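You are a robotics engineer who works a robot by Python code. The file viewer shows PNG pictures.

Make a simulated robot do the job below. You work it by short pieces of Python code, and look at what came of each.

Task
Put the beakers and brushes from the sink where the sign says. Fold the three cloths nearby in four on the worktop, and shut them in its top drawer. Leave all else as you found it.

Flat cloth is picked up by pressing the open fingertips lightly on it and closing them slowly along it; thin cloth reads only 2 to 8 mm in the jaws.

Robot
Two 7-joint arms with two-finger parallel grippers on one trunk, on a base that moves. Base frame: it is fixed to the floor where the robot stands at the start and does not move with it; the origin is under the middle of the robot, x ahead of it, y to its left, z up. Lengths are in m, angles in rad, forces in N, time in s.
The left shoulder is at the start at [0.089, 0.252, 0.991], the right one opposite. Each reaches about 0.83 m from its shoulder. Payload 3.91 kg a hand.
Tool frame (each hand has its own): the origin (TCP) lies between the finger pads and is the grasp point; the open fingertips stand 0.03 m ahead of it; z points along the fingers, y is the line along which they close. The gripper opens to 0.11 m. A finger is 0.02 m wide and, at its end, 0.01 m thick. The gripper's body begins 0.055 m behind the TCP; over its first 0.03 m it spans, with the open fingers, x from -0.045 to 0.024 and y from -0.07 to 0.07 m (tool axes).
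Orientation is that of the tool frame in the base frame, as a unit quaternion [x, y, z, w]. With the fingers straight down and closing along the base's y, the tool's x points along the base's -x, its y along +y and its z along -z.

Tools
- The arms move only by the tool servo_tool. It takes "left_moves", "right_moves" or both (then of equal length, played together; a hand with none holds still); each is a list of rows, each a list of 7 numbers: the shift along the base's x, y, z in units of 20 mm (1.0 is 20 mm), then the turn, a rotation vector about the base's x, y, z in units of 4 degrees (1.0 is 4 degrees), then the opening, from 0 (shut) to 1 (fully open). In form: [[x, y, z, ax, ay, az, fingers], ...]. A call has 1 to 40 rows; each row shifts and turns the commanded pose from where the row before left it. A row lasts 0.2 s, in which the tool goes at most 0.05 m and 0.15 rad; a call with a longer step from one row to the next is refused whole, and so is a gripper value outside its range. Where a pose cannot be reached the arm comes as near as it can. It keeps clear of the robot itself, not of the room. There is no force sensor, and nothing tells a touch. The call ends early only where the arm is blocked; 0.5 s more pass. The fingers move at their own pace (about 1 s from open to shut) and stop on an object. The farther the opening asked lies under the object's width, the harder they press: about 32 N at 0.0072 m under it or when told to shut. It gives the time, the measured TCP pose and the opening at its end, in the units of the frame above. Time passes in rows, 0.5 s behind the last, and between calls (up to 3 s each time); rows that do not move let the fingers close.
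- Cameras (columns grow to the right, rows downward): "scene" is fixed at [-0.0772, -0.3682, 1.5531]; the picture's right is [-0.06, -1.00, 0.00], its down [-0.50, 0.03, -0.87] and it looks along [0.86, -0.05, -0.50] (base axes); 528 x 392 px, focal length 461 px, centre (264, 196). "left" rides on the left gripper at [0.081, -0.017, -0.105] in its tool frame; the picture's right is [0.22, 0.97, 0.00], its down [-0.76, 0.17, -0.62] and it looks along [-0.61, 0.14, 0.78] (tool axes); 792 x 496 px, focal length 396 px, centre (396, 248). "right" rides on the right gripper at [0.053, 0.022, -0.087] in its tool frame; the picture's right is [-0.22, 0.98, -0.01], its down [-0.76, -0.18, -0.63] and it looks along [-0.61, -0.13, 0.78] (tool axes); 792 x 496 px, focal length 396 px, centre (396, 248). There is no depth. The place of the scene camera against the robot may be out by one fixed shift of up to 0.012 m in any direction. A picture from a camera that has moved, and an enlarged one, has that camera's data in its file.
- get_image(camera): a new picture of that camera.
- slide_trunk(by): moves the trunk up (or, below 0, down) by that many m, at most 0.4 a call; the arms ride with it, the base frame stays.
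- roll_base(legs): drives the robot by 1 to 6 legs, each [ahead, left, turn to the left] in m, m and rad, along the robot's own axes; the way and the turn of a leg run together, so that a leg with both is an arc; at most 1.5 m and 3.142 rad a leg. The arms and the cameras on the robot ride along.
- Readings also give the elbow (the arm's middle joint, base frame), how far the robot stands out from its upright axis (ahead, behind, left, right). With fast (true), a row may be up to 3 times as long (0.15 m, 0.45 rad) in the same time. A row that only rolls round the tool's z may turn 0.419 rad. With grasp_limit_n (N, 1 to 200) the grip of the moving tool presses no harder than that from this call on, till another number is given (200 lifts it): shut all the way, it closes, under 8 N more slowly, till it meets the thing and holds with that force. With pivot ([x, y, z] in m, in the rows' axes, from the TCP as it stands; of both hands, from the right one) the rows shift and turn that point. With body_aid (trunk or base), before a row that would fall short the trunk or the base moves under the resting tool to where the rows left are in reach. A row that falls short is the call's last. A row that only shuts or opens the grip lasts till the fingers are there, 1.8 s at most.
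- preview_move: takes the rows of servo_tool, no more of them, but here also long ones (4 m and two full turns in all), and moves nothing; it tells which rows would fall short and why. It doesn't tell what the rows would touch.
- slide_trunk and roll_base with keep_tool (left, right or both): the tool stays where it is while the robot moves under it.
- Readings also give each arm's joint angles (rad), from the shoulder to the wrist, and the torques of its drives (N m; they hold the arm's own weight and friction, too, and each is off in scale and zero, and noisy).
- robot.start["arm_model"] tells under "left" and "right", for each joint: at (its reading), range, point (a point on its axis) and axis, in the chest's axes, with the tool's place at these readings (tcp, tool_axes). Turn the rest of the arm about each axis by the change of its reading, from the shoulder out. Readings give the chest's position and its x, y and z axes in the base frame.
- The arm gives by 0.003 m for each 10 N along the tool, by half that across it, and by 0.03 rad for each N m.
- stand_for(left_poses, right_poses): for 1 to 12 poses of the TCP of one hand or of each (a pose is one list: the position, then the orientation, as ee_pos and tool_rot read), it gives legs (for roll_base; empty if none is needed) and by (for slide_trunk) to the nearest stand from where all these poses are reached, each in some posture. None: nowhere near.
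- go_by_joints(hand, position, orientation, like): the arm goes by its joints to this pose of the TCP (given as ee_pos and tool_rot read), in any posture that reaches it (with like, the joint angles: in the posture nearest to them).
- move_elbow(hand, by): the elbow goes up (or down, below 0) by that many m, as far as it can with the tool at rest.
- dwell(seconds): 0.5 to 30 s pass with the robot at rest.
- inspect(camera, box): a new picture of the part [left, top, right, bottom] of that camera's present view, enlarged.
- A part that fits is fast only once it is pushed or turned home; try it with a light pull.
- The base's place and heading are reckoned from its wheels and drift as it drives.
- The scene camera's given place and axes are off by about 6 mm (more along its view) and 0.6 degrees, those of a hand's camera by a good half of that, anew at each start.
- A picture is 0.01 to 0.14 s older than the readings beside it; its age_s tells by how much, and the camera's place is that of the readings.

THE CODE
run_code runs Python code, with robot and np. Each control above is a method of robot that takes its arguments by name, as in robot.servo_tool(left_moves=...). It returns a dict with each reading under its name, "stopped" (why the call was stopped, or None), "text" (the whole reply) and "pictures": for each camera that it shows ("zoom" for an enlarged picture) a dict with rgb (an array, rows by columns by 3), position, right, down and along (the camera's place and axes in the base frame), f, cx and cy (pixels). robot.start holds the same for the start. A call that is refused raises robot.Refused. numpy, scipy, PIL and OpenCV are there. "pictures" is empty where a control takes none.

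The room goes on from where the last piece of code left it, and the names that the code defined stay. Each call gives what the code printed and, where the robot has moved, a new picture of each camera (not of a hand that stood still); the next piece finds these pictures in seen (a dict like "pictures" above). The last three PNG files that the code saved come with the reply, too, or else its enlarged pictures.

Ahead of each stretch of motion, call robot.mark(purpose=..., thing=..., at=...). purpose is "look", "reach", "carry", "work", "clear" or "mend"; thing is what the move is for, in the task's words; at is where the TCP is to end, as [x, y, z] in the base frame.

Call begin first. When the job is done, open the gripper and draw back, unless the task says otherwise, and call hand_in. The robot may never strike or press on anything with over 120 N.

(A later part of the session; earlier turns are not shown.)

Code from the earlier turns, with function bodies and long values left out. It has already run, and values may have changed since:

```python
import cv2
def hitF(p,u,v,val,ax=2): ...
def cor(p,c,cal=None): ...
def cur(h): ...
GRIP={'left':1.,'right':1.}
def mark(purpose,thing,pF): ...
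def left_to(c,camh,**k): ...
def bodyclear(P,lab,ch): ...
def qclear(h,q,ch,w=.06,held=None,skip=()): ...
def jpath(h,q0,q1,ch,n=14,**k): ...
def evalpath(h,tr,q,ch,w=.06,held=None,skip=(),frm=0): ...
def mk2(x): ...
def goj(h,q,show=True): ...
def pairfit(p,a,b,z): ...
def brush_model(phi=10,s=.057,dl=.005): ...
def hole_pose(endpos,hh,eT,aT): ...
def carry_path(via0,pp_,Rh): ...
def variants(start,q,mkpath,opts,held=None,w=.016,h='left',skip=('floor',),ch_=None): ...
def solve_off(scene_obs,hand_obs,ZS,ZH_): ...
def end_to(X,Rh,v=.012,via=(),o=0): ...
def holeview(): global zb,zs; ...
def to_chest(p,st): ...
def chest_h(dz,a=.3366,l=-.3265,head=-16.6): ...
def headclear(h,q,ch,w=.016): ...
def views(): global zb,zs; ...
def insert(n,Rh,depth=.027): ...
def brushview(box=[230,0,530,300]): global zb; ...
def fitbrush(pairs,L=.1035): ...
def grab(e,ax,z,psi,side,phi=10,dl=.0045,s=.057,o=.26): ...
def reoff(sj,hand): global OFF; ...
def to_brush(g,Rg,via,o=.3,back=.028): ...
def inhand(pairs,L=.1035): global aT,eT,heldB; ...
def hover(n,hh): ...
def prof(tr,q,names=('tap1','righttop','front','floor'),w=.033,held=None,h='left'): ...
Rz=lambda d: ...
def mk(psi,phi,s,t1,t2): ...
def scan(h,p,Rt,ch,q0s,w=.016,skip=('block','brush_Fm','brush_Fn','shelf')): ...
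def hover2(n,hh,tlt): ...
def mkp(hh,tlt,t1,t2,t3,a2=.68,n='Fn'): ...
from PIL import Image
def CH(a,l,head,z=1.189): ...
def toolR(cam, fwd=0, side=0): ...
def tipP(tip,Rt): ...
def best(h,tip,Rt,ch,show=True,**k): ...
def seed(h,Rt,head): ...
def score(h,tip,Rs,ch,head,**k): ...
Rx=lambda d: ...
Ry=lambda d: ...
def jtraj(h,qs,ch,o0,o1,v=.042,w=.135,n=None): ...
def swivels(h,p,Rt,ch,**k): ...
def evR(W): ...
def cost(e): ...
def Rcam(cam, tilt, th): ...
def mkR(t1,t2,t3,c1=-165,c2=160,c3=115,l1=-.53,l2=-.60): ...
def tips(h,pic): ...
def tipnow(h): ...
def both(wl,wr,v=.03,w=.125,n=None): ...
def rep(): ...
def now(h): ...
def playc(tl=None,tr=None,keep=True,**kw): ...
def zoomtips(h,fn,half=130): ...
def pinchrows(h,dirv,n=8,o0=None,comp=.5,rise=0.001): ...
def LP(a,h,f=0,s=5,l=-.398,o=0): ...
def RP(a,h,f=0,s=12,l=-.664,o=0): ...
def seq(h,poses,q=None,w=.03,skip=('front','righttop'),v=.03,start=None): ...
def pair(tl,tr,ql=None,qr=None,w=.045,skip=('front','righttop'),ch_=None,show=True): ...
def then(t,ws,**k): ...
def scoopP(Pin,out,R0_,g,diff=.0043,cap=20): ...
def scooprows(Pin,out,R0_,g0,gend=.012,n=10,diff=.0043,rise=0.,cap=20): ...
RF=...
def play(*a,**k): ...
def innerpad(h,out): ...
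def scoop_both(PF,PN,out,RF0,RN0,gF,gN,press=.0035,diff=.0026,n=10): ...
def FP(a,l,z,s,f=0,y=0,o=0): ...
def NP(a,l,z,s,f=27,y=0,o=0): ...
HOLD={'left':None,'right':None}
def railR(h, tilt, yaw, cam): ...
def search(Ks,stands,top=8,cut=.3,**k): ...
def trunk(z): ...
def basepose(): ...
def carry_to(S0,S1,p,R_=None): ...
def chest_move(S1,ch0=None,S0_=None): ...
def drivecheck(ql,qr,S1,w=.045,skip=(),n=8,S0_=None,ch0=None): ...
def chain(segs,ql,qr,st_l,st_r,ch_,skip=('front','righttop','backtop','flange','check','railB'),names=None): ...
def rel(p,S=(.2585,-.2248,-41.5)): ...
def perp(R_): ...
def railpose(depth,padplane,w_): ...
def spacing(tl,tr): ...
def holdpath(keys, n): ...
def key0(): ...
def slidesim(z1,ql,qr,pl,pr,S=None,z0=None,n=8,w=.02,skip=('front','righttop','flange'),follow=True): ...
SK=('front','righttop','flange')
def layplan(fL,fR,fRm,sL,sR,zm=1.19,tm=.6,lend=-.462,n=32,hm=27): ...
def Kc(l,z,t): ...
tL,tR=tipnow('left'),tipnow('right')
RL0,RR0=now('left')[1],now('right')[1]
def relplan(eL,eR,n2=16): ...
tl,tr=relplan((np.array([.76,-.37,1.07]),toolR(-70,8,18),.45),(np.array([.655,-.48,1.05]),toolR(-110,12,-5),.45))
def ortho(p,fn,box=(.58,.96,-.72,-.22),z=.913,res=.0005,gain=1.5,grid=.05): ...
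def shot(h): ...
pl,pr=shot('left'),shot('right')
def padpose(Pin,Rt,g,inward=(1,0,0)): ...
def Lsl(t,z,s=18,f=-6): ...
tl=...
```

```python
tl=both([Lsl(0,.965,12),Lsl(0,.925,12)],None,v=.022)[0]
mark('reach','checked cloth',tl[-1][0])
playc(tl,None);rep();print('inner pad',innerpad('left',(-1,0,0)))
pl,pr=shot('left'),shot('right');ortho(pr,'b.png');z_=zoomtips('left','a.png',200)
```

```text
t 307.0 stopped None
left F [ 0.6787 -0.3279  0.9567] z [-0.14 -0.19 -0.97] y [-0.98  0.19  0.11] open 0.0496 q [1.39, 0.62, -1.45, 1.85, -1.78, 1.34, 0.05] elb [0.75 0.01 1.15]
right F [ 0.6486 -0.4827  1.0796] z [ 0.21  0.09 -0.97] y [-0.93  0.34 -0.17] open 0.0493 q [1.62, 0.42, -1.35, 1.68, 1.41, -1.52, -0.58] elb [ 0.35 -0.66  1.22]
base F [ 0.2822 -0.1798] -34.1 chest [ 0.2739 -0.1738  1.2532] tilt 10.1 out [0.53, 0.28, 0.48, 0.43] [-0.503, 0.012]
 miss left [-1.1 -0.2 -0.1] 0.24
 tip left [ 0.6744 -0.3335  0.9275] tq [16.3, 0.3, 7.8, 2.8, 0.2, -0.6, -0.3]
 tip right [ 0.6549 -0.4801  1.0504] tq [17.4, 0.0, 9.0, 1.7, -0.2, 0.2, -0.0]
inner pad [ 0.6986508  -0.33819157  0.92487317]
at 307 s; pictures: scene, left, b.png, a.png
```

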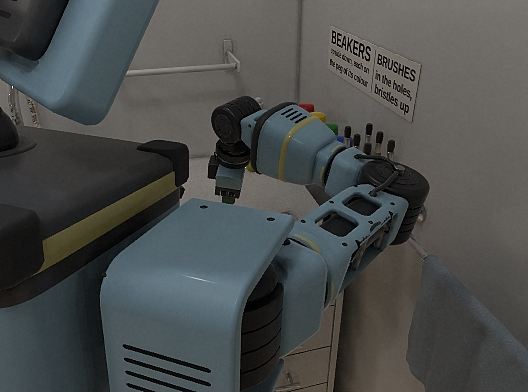

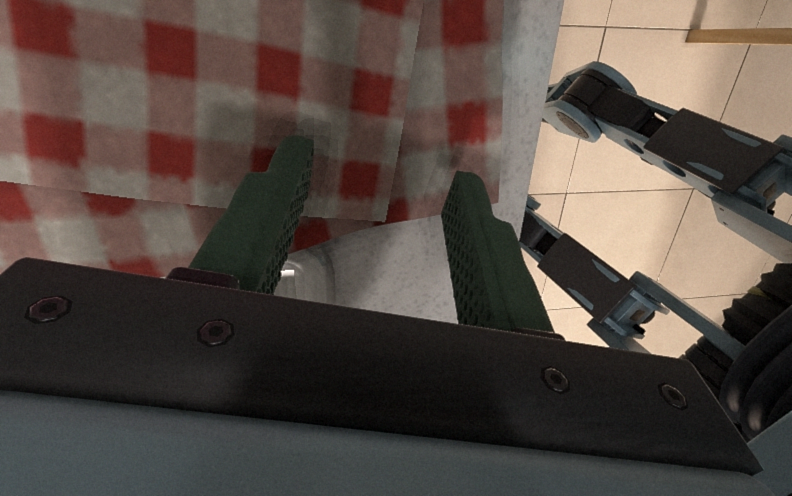

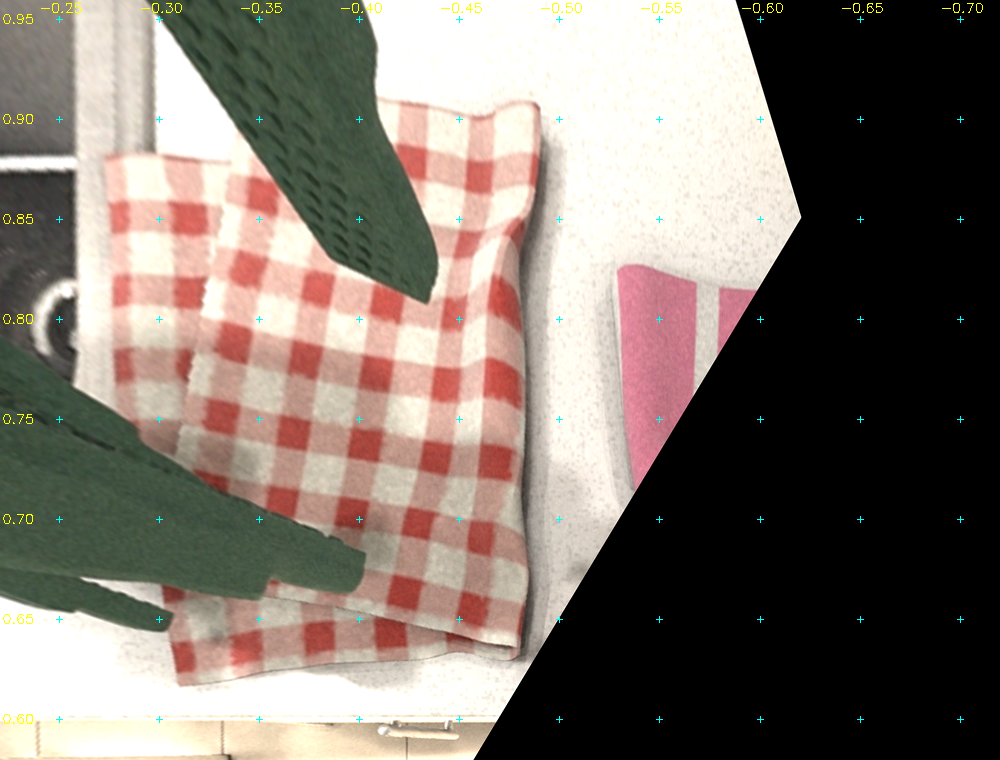

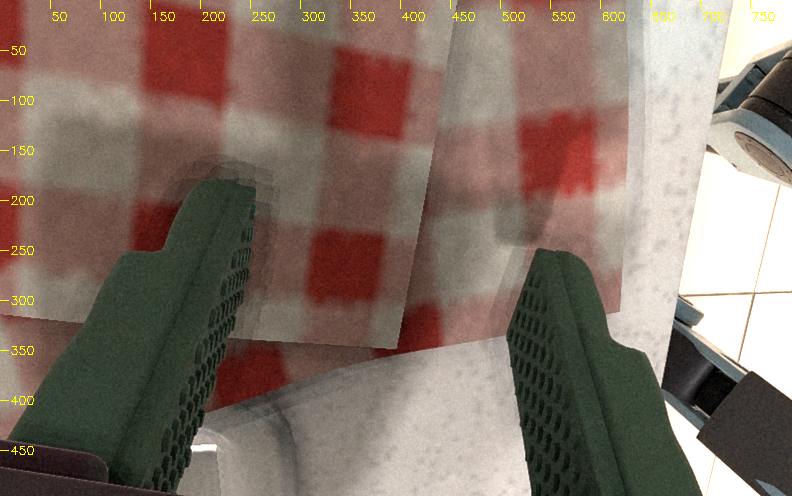

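```python
zs=.9125
mark('work','checked cloth',tipP(*Lsl(.35,zs,12)[:2]))
tl=both([Lsl(0,zs,12)],None,n=3)[0];playc(tl,None);print('inner pad',innerpad('left',(-1,0,0)))
dz=innerpad('left',(-1,0,0))[2]-zs
if dz>.0008:
    tl=both([Lsl(.35,zs,12)],None,n=4)[0];playc(tl,None);print('inner pad',innerpad('left',(-1,0,0)))
rep();pl,pr=shot('left'),shot('right');ortho(pr,'b.png');z_=zoomtips('left','a.png',200)
```

```text
t 308.0 stopped None
left F [ 0.6792 -0.3276  0.9446] z [-0.14 -0.19 -0.97] y [-0.98  0.19  0.11] open 0.0494 q [1.37, 0.62, -1.46, 1.84, -1.8, 1.33, 0.04] elb [0.75 0.01 1.15]
right F [ 0.6485 -0.4826  1.0796] z [ 0.21  0.09 -0.97] y [-0.93  0.34 -0.17] open 0.0493 q [1.61, 0.42, -1.36, 1.68, 1.41, -1.52, -0.58] elb [ 0.35 -0.66  1.22]
base F [ 0.2821 -0.1798] -34.1 chest [ 0.2736 -0.1736  1.2532] tilt 10.0 out [0.53, 0.28, 0.48, 0.43] [-0.503, 0.012]
 miss left [-0.6  0.1  0.3] 0.3
inner pad [ 0.69907932 -0.3378795   0.91281978]
 tip left [ 0.675  -0.3333  0.9154] tq [15.6, 0.6, 5.6, 2.9, 0.1, -0.4, -0.4]
 tip right [ 0.6547 -0.48    1.0504] tq [16.7, -0.6, 8.6, 1.6, -0.2, 0.2, -0.0]
at 308 s; pictures: scene, left, b.png, a.png
```

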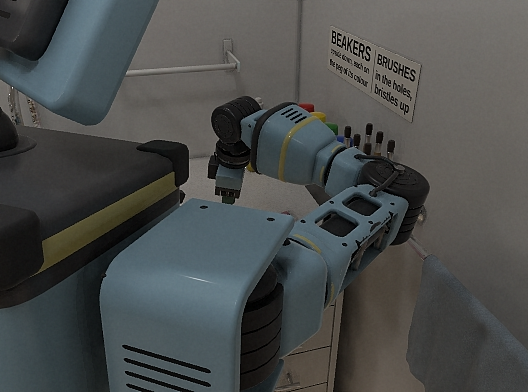

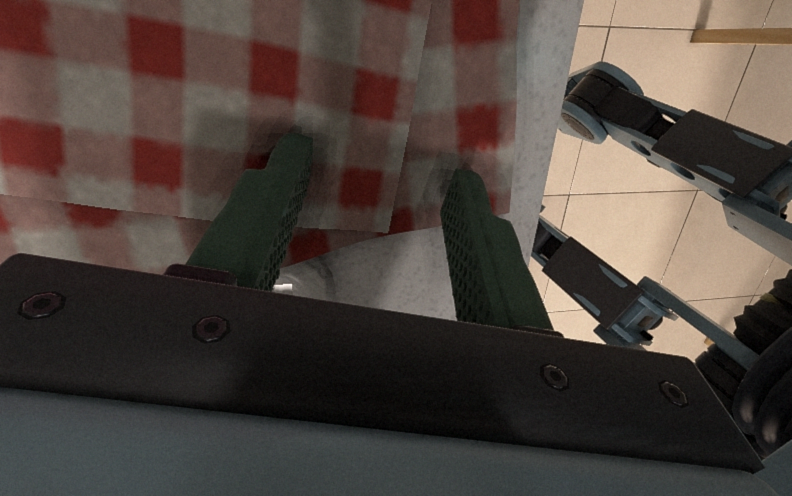

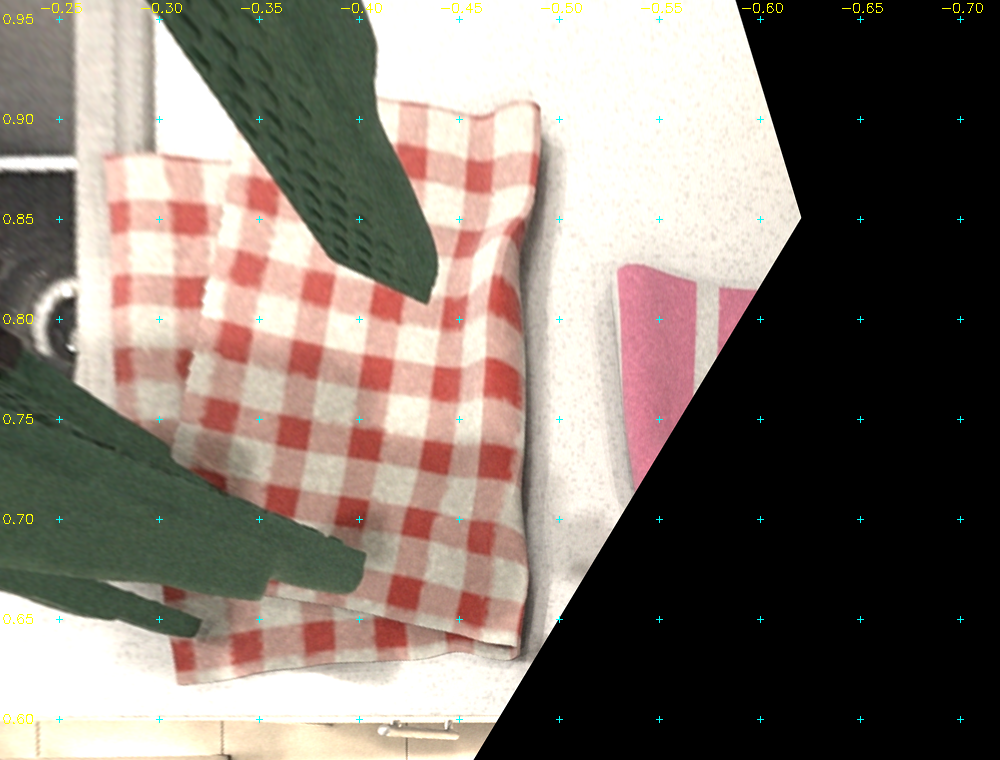

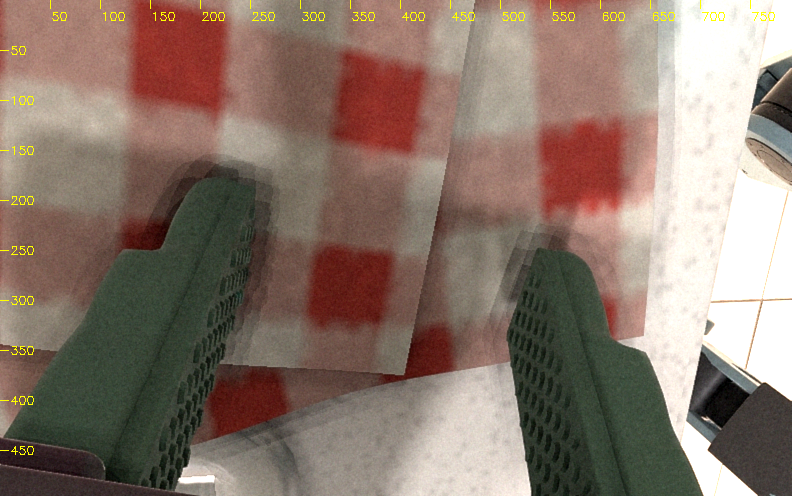

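```python
zs=.911
tl=both([Lsl(0,zs,12)],None,n=1)[0];tl+=then(tl,[Lsl(.35,zs,12)],n=4);playc(tl,None);print('inner pad',innerpad('left',(-1,0,0)))
rep();pl,pr=shot('left'),shot('right');ortho(pr,'b.png');z_=zoomtips('left','a.png',200)
```

```text
t 309.2 stopped None
left F [ 0.6631 -0.3249  0.9445] z [-0.12 -0.2  -0.97] y [-0.99  0.08  0.1 ] open 0.0498 q [1.36, 0.62, -1.47, 1.91, -1.85, 1.33, 0.22] elb [0.75 0.01 1.14]
right F [ 0.6485 -0.4827  1.0793] z [ 0.21  0.09 -0.97] y [-0.93  0.34 -0.17] open 0.0493 q [1.61, 0.42, -1.35, 1.68, 1.41, -1.52, -0.58] elb [ 0.35 -0.66  1.21]
base F [ 0.2822 -0.1798] -34.1 chest [ 0.2738 -0.1738  1.2532] tilt 10.1 out [0.53, 0.28, 0.48, 0.43] [-0.503, 0.012]
 miss left [ 0.4 -1.   1.7] 0.33
inner pad [ 0.68432683 -0.33281944  0.91276327]
 tip left [ 0.6596 -0.3308  0.9153] tq [14.4, 0.5, 4.8, 3.0, 0.4, -0.3, -0.3]
 tip right [ 0.6548 -0.48    1.0501] tq [17.8, -0.3, 9.0, 1.9, -0.2, 0.2, -0.0]
at 309 s; pictures: scene, left, b.png, a.png
```

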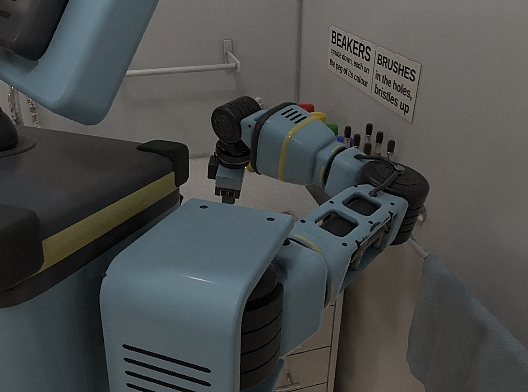

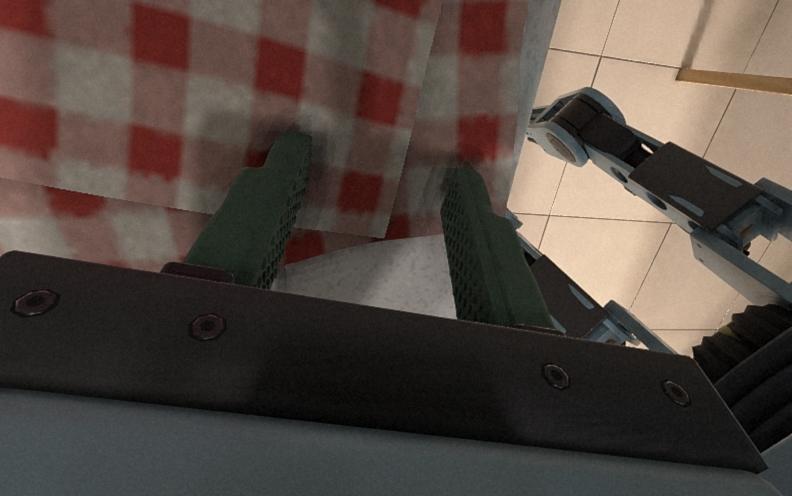

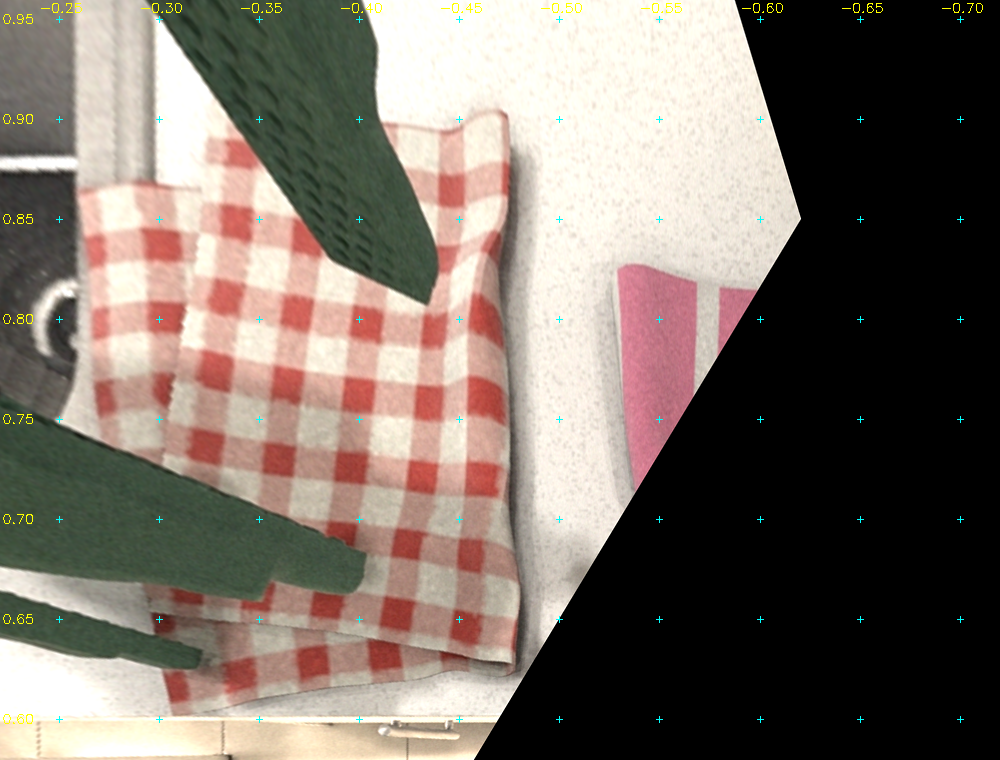

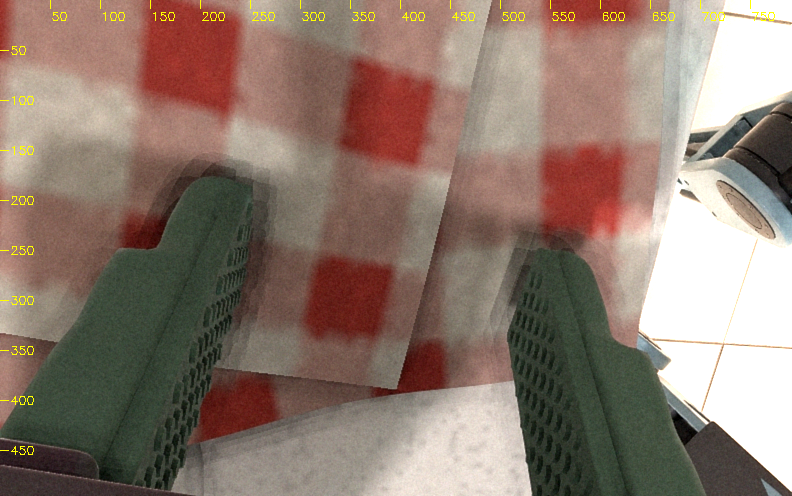

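```python
print('left cam: top corner',hitF(pl,384,238,.9135),'low corner',hitF(pl,507,228,.912),'table edge',hitF(pl,530,95,.91))
def Lan(a,z,l=-.292,s=20,f=-4,y=0):
    Rt=Rz(y)@toolR(-90,f,s);return (padpose([a,l,z],Rt,.05),Rt,.05/.11)
def Rsl(a,l,z,y,s=-15,f=-5):
    Rt=Rz(y)@toolR(-90,f,s);return (padpose([a,l,z],Rt,.05),Rt,.05/.11)
t0=tipnow('left')
tl=both([(t0+[.004,0,.025],now('left')[1],GRIP['left']),Lan(.80,.96),Lan(.838,.932)],None,v=.03)[0];o=pair(tl,None,skip=SK)
t2=then(tl,[Lan(.838,.917),Lan(.873,.917)]);o=pair(t2,None,o['left']['q'],None,skip=SK)
for s,f in[(-15,-5),(-22,-5),(-8,-5)]:
    tr=both(None,[Rsl(.715,-.35,.97,-8,s,f),Rsl(.72,-.335,.917,-8,s,f),Rsl(.67,-.325,.917,8,s,f)])[1];pair([t2[-1]],tr,o['left']['q'],None,skip=SK)
```

```text
left cam: top corner [ 0.6552 -0.3055  0.9135] low corner [ 0.604  -0.3123  0.912 ] table edge [ 0.6086 -0.3639  0.91  ]
left 8 [1.36, 0.83, -1.35, 1.66, -1.71, 1.19, -0.18] 0.070 ('tap1', 'fore', 7) b 0.188 mg 0.59 err 0.000 q4 1.66-1.93
right 8 [1.61, 0.42, -1.35, 1.68, 1.41, -1.52, -0.59] 0.080 ('towel', 'elbow', 0) b 0.184 mg 0.48 err 0.000 q4 1.68-1.68
 apart 0.071 at row 0
left 3 [1.35, 0.79, -1.35, 1.5, -1.67, 1.18, -0.31] 0.050 ('tap1', 'fore', 2) b 0.231 mg 0.83 err 0.000 q4 1.50-1.64
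right 3 [1.61, 0.42, -1.35, 1.68, 1.41, -1.52, -0.59] 0.080 ('towel', 'elbow', 0) b 0.184 mg 0.48 err 0.000 q4 1.68-1.68
 apart 0.203 at row 0
left 11 [1.35, 0.79, -1.35, 1.5, -1.67, 1.18, -0.31] 0.050 ('tap1', 'fore', 0) b 0.231 mg 0.83 err 0.000 q4 1.50-1.50
right 11 [1.42, 0.05, -1.49, 1.36, 1.5, -1.49, -1.01] 0.085 ('towel', 'elbow', 0) b 0.136 mg 0.38 err 0.000 q4 1.17-1.64
 apart 0.068 at row 6
left 11 [1.35, 0.79, -1.35, 1.5, -1.67, 1.18, -0.31] 0.050 ('tap1', 'fore', 0) b 0.231 mg 0.83 err 0.000 q4 1.50-1.50
right 11 [1.38, 0.08, -1.44, 1.33, 1.57, -1.47, -1.08] 0.083 ('towel', 'elbow', 0) b 0.138 mg 0.42 err 0.000 q4 1.19-1.64
 apart 0.077 at row 7
left 11 [1.35, 0.79, -1.35, 1.5, -1.67, 1.18, -0.31] 0.050 ('tap1', 'fore', 0) b 0.231 mg 0.83 err 0.000 q4 1.50-1.50
right 11 [1.46, 0.01, -1.55, 1.38, 1.45, -1.52, -0.94] 0.088 ('towel', 'elbow', 0) b 0.133 mg 0.32 err 0.000 q4 1.15-1.64
 apart 0.059 at row 6
at 309 s; pictures: none, as the robot has not moved
```

```python
tl=both([(t0+[.004,0,.025],now('left')[1],GRIP['left']),Lan(.80,.96),Lan(.838,.932)],None,v=.028)[0]
mark('mend','checked cloth',tl[-1][0])
playc(tl,None);rep();print('inner pad',innerpad('left',(-1,0,0)))
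pl,pr=shot('left'),shot('right');ortho(pr,'b.png');ortho(pl,'c.png',z=.915);z_=zoomtips('left','a.png',200)
```

```text
t 311.4 stopped None
left F [ 0.8148 -0.2814  0.9617] z [-0.07 -0.35 -0.94] y [-1.   -0.    0.07] open 0.0496 q [1.36, 0.83, -1.35, 1.66, -1.7, 1.18, -0.18] elb [0.75 0.08 1.16]
right F [ 0.6488 -0.4826  1.0794] z [ 0.21  0.09 -0.97] y [-0.92  0.34 -0.17] open 0.0493 q [1.61, 0.42, -1.36, 1.68, 1.41, -1.52, -0.58] elb [ 0.35 -0.66  1.22]
base F [ 0.2822 -0.1798] -34.1 chest [ 0.2735 -0.1734  1.2536] tilt 9.9 out [0.56, 0.28, 0.55, 0.43] [-0.503, 0.012]
 miss left [-0.2  0.4 -0.2] 0.23
 tip left [ 0.8129 -0.2917  0.9336] tq [16.5, 2.7, 7.1, 2.9, 0.1, -0.6, -0.3]
 tip right [ 0.655  -0.48    1.0502] tq [17.7, -0.8, 9.0, 1.9, -0.2, 0.2, -0.0]
inner pad [ 0.83762318 -0.29170671  0.93188377]
at 311 s; pictures: scene, left, b.png, c.png, a.png
```

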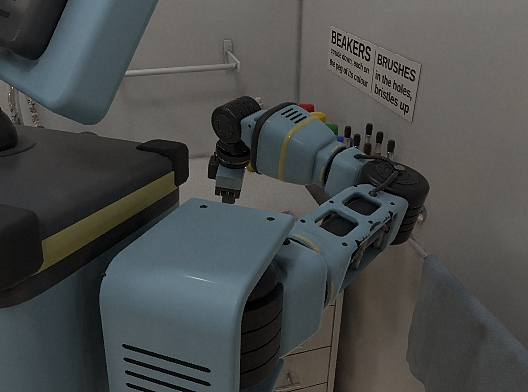

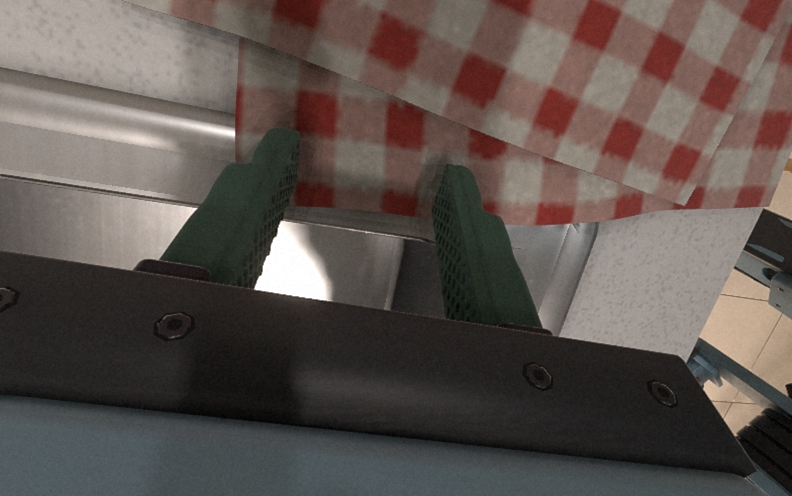

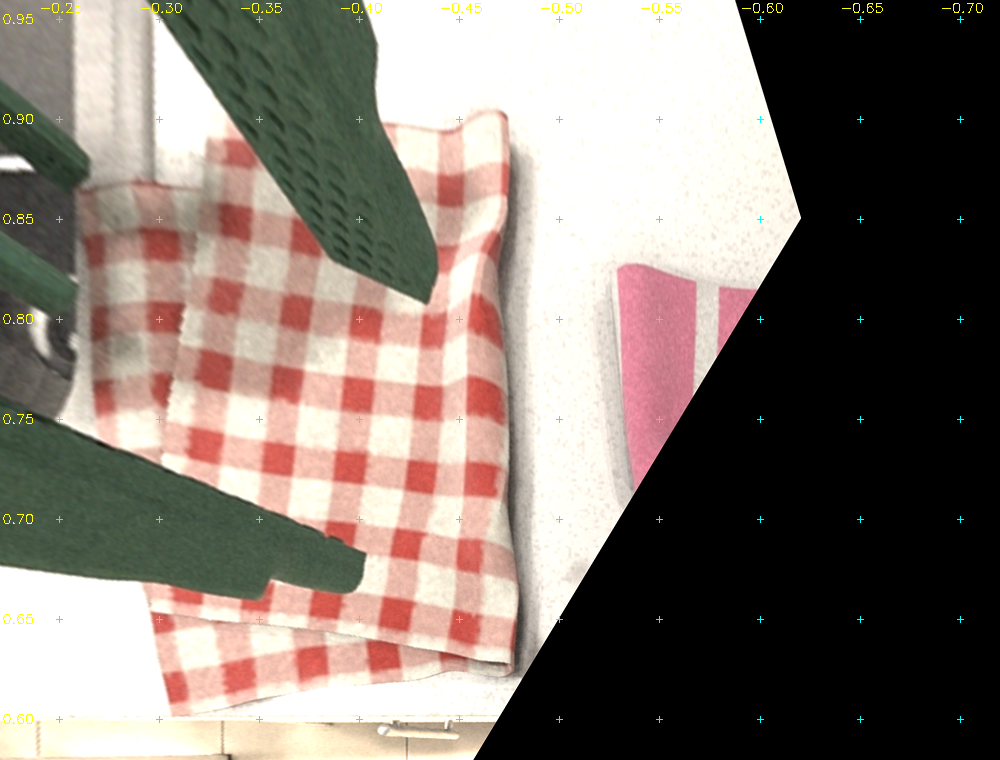

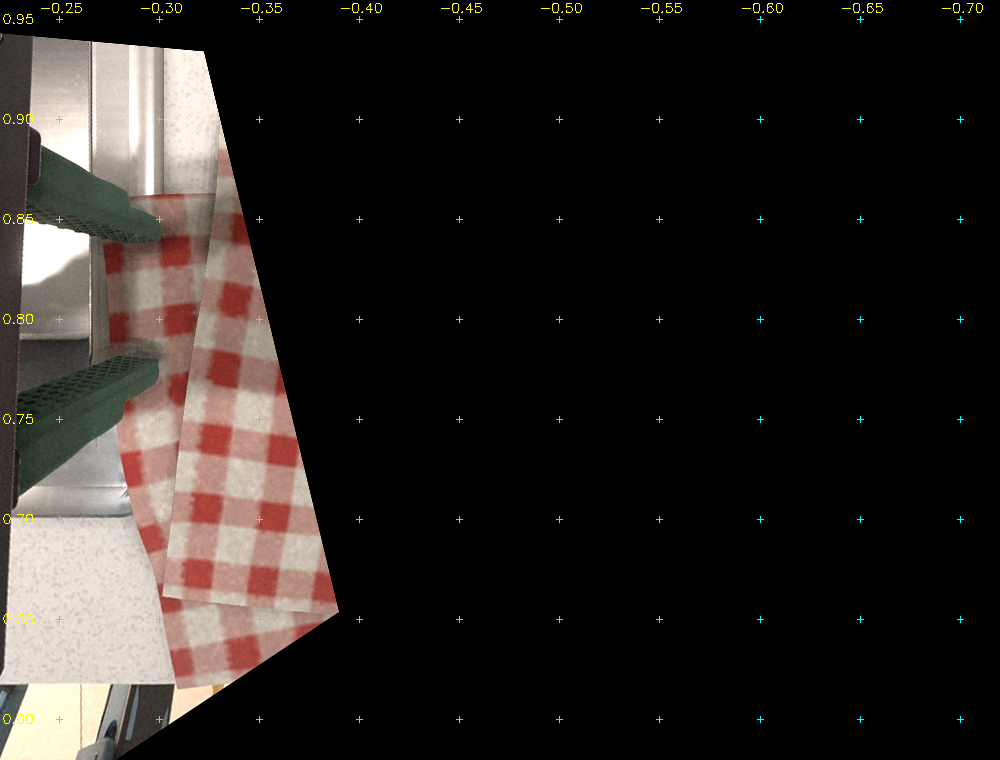

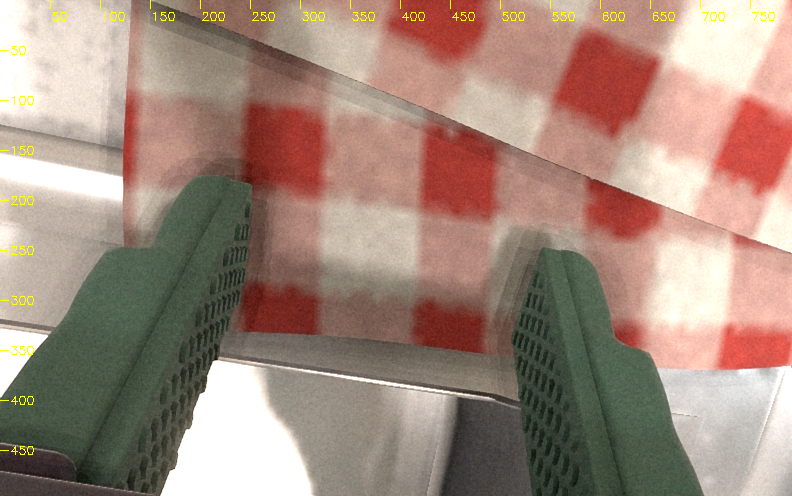

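```python
def pressdown(h,posef,z0,need=.002,step=.002,zmin=.905,n=3,out=(-1,0,0)):
    z=z0;first=True
    while True:
        w=[posef(z)];t=both(w if h=='left' else None,w if h=='right' else None,n=n if first else 1);first=False
        playc(*t);m=cur(h)[0][2]-HOLD[h][0][2]
        if m>=need or z<=zmin:return z,m
        z-=max(.001,min(step,need-m+.0005)) if m>.0007 else step
import io,contextlib
def quiet(f,*a,**k):
    with contextlib.redirect_stdout(io.StringIO()):return f(*a,**k)
za,m=quiet(pressdown,'left',lambda z:Lan(.84,z,-.287,y=-18),.916,need=.002,step=.003,zmin=.908,n=4);print(za,m)
if m>.0015:
    tl=both([Lan(.875,za,-.288,y=-18)],None,n=5)[0];playc(tl,None)
rep();print('inner pad',innerpad('left',(-1,0,0)))
pl,pr=shot('left'),shot('right');ortho(pr,'b.png');ortho(pl,'c.png',z=.913)
```

```text
0.913 0.002933980852683038
t 314.2 stopped None
left F [ 0.8559 -0.2712  0.946 ] z [-0.16 -0.31 -0.94] y [-0.95  0.3   0.06] open 0.0493 q [1.35, 0.77, -1.33, 1.4, -1.56, 1.25, -0.72] elb [0.75 0.06 1.16]
right F [ 0.6482 -0.4825  1.0794] z [ 0.21  0.09 -0.97] y [-0.93  0.34 -0.17] open 0.0493 q [1.61, 0.42, -1.36, 1.68, 1.41, -1.52, -0.58] elb [ 0.35 -0.66  1.22]
base F [ 0.2822 -0.1798] -34.1 chest [ 0.2729 -0.1734  1.2535] tilt 9.9 out [0.59, 0.28, 0.53, 0.43] [-0.503, 0.012]
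 miss left [-0.4 -0.1  3.1] 0.62
 tip left [ 0.8511 -0.2806  0.9179] tq [15.8, 2.0, 5.1, 1.5, 0.1, -0.2, -0.3]
 tip right [ 0.6544 -0.4799  1.0502] tq [18.0, -0.3, 8.8, 1.8, -0.1, 0.2, -0.0]
inner pad [ 0.8745143  -0.28810644  0.91640189]
at 314 s; pictures: scene, left, b.png, c.png
```

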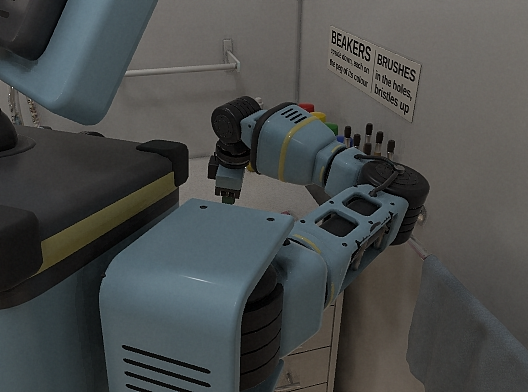

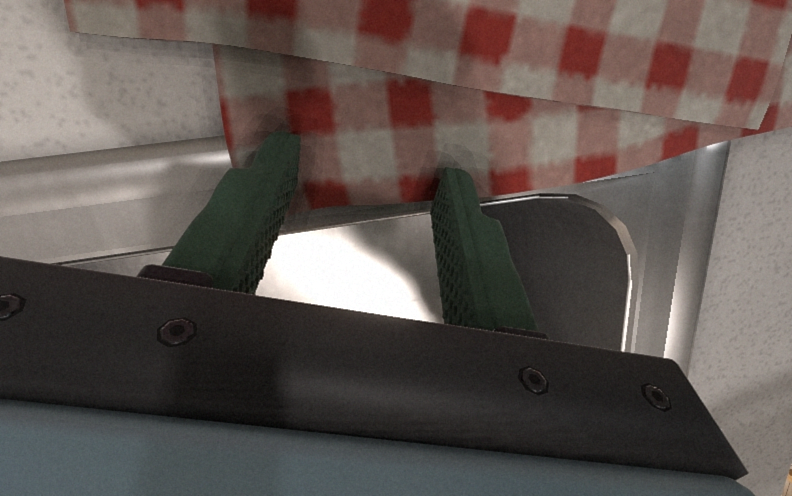

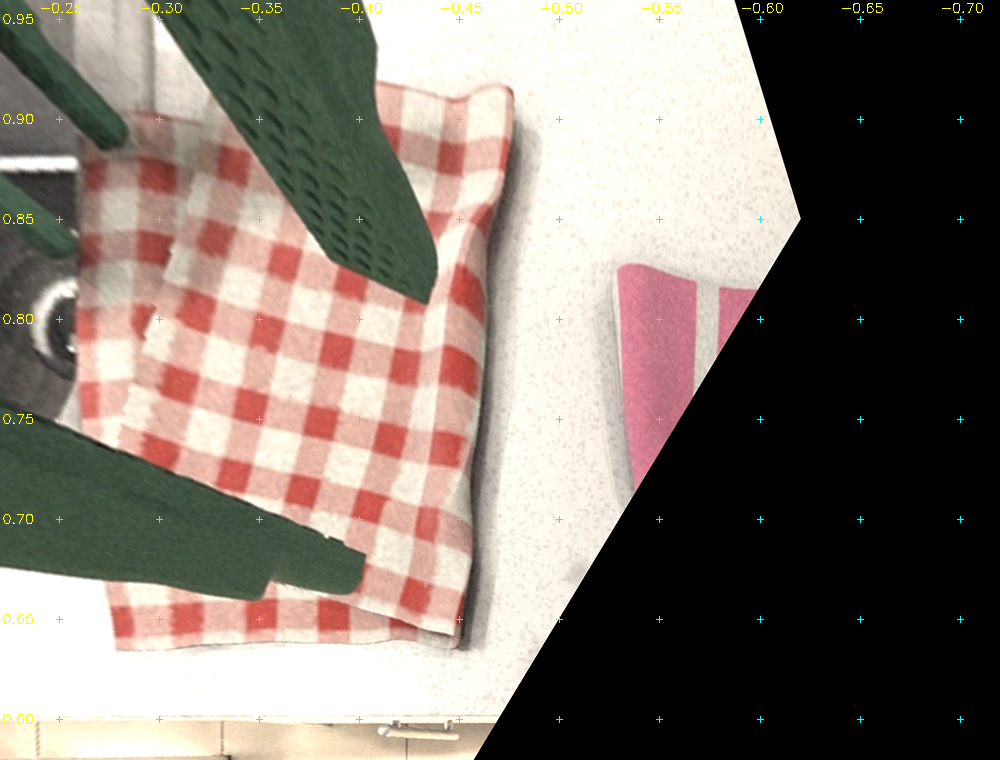

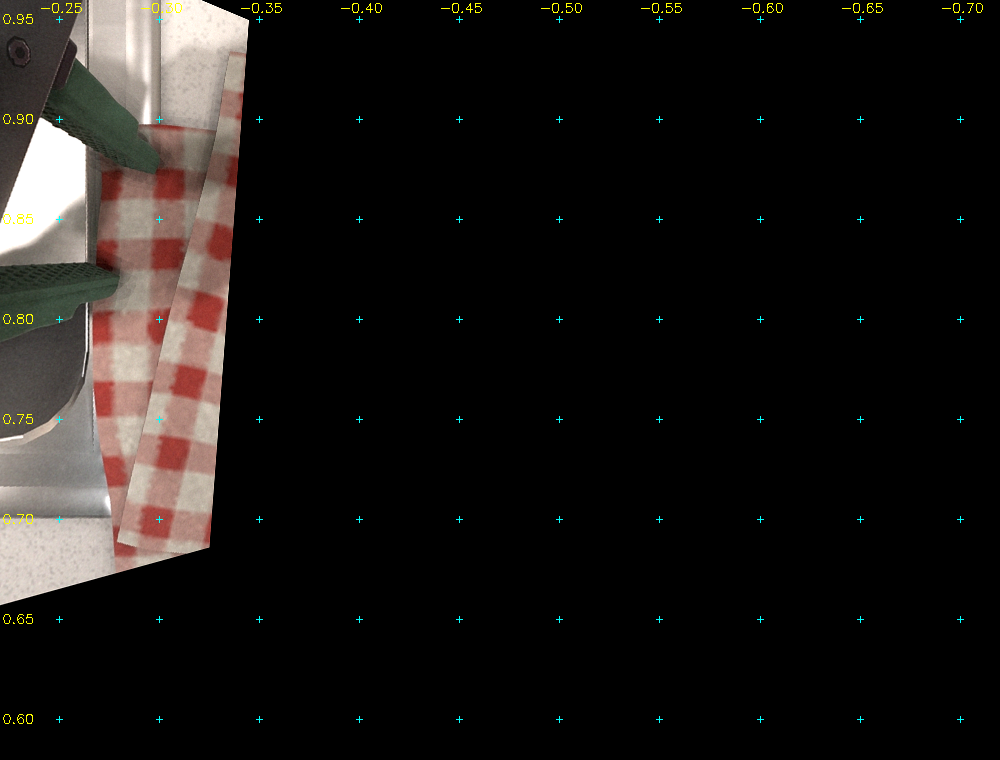

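```python
def Rs(t,z):
    th=np.radians(17*t);rel=np.array([.063,.129]);p=np.array([.64,-.447])+np.array([[np.cos(th),-np.sin(th)],[np.sin(th),np.cos(th)]])@rel
    return Rsl(p[0],p[1],z,-14+17*t,-15,-6)
w1=Rs(0,.965);tr=both(None,[(w1[0]+[-.005,-.03,0],w1[1],w1[2]),Rs(0,.924)],v=.028)[1];o=pair(None,tr,skip=SK)
if o['dd']>.03:
    mark('mend','checked cloth',tipP(*Rs(1,.917)[:2]))
    tr+=then(tr,[Rs(0,.9195)],n=1);playc(None,tr)
    zr,m=quiet(pressdown,'right',lambda z:Rs(0,z),.917,need=.0009,step=.002,zmin=.909,n=1) if cur('right')[0][2]-HOLD['right'][0][2]<.0009 else (.9195,cur('right')[0][2]-HOLD['right'][0][2]);print(zr,m)
    if m>.0007:
        tr=both(None,[Rs(.35,zr)],n=4)[1];playc(None,tr)
    rep();print('inner pad',innerpad('right',(-1,0,0)))
    pl,pr=shot('left'),shot('right');ortho(pr,'b.png');ortho(pl,'c.png',z=.913)
```

```text
left 9 [1.35, 0.76, -1.34, 1.38, -1.55, 1.26, -0.74] 0.035 ('tap1', 'fore', 0) b 0.228 mg 0.75 err 0.000 q4 1.38-1.38
right 9 [1.42, -0.01, -1.47, 1.27, 1.47, -1.43, -0.66] 0.084 ('towel', 'elbow', 0) b 0.136 mg 0.39 err 0.000 q4 1.27-1.64
 apart 0.091 at row 8
t 316.5 stopped None
left F [ 0.8559 -0.2712  0.946 ] z [-0.16 -0.31 -0.94] y [-0.95  0.3   0.06] open 0.0494 q [1.35, 0.77, -1.33, 1.4, -1.56, 1.25, -0.72] elb [0.75 0.06 1.16]
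right F [ 0.6794 -0.3201  0.953 ] z [-0.03  0.28 -0.96] y [-0.96  0.24  0.1 ] open 0.0493 q [1.41, -0.01, -1.46, 1.27, 1.46, -1.44, -0.66] elb [ 0.43 -0.54  1.14]
base F [ 0.2822 -0.1798] -34.1 chest [ 0.2726 -0.1734  1.2536] tilt 9.9 out [0.59, 0.28, 0.53, 0.31] [-0.503, 0.012]
 miss right [-0.5  0.1  2.1] 0.06
0.9195 0.002067756911923513
t 317.5 stopped None
left F [ 0.8559 -0.2712  0.946 ] z [-0.16 -0.31 -0.94] y [-0.95  0.3   0.06] open 0.0494 q [1.35, 0.77, -1.33, 1.4, -1.56, 1.25, -0.72] elb [0.75 0.06 1.16]
right F [ 0.6676 -0.3162  0.9529] z [-0.06  0.27 -0.96] y [-0.99  0.14  0.1 ] open 0.0494 q [1.4, 0.0, -1.47, 1.32, 1.46, -1.45, -0.73] elb [ 0.43 -0.54  1.14]
base F [ 0.2822 -0.1798] -34.1 chest [ 0.2729 -0.1734  1.2535] tilt 9.9 out [0.59, 0.28, 0.53, 0.31] [-0.503, 0.012]
 miss right [1.  0.6 2. ] 0.42
 tip left [ 0.8511 -0.2806  0.9179] tq [15.4, 3.2, 5.1, 2.0, 0.0, -0.2, -0.3]
 tip right [ 0.6658 -0.3082  0.9241] tq [14.3, -2.2, 6.3, 3.4, 0.3, -0.3, 0.0]
inner pad [ 0.69017912 -0.31159458  0.92164594]
at 318 s; pictures: scene, right, b.png, c.png
```

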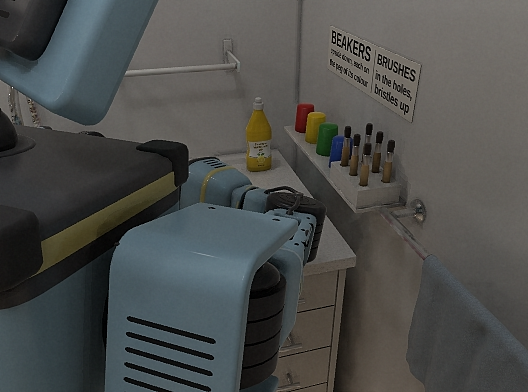

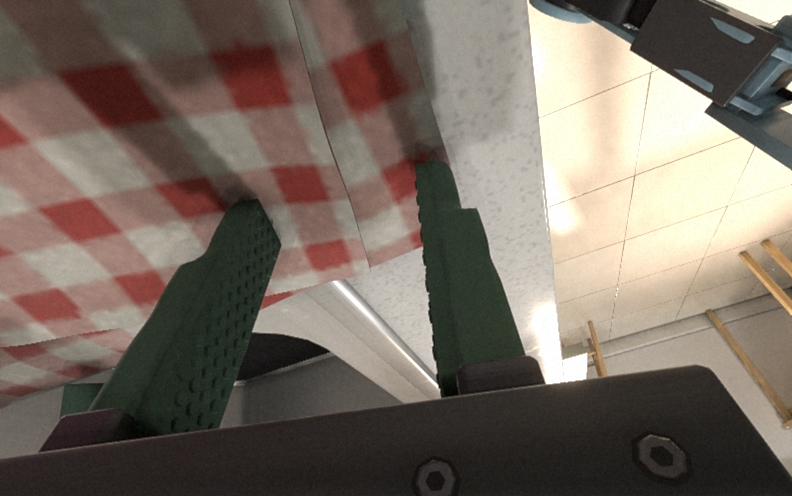

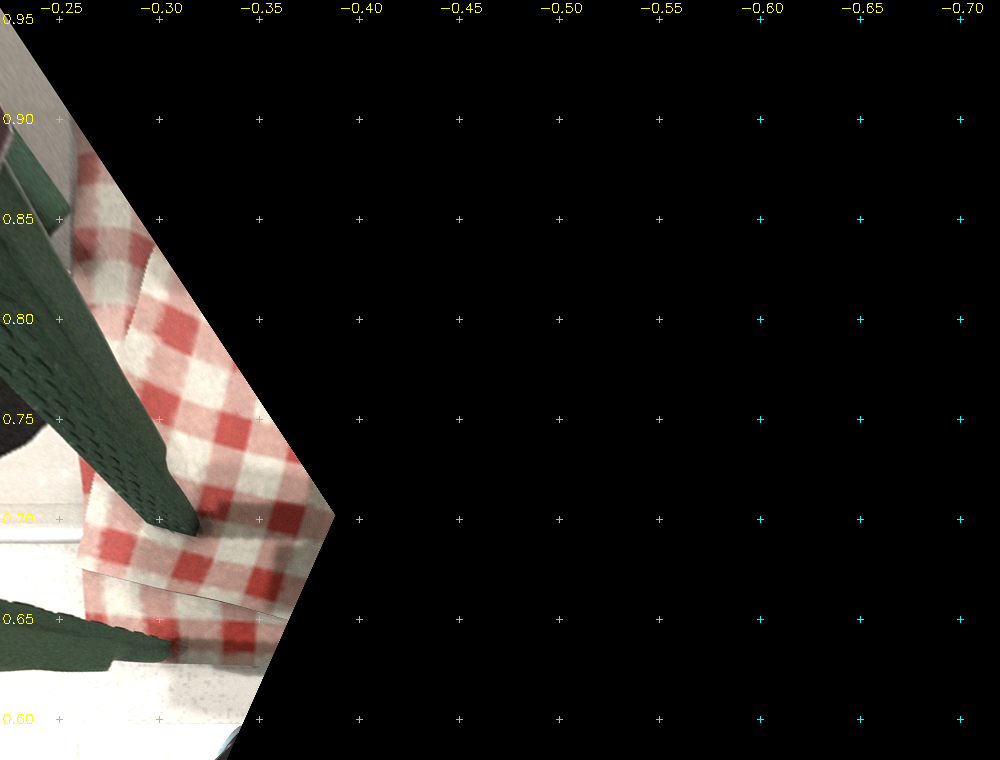

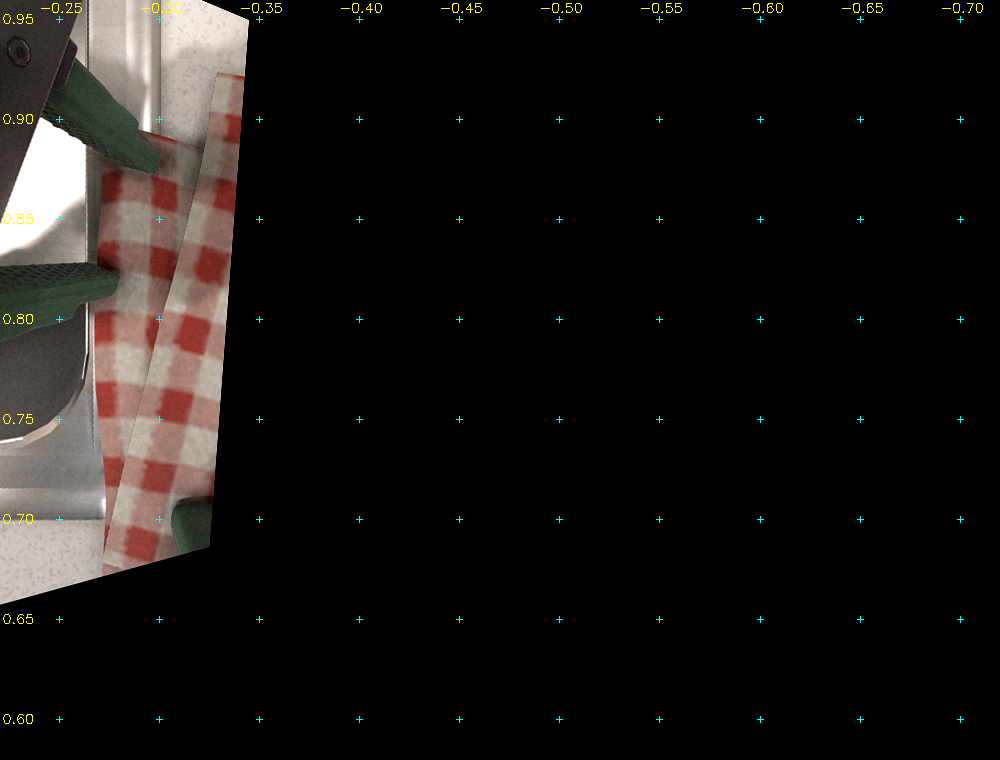

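```python
zr=.9208
tr=both(None,[Rs(.36,zr)],n=1)[1];tr+=then(tr,[Rs(.72,zr)],n=4);playc(None,tr)
rep();print('inner pad',innerpad('right',(-1,0,0)))
pl,pr=shot('left'),shot('right');ortho(pr,'b.png',z=.918);ortho(pl,'c.png',z=.913)
```

```text
t 318.8 stopped None
left F [ 0.856  -0.2714  0.946 ] z [-0.16 -0.31 -0.94] y [-0.95  0.3   0.06] open 0.0494 q [1.35, 0.77, -1.33, 1.4, -1.56, 1.25, -0.72] elb [0.75 0.06 1.16]
right F [ 0.6524 -0.3146  0.953 ] z [-0.09  0.26 -0.96] y [-0.99  0.03  0.1 ] open 0.0494 q [1.4, 0.02, -1.47, 1.37, 1.47, -1.48, -0.8] elb [ 0.42 -0.55  1.14]
base F [ 0.2822 -0.1798] -34.1 chest [ 0.273  -0.1735  1.2535] tilt 9.9 out [0.59, 0.28, 0.53, 0.31] [-0.503, 0.012]
 miss right [0.2 0.1 0.8] 0.43
 tip left [ 0.8511 -0.2808  0.9179] tq [15.8, 2.2, 5.4, 1.5, 0.1, -0.3, -0.3]
 tip right [ 0.6498 -0.3066  0.9242] tq [15.2, -2.5, 7.1, 3.2, 0.3, -0.2, 0.0]
inner pad [ 0.67435437 -0.30744524  0.92176584]
at 319 s; pictures: scene, right, b.png, c.png
```

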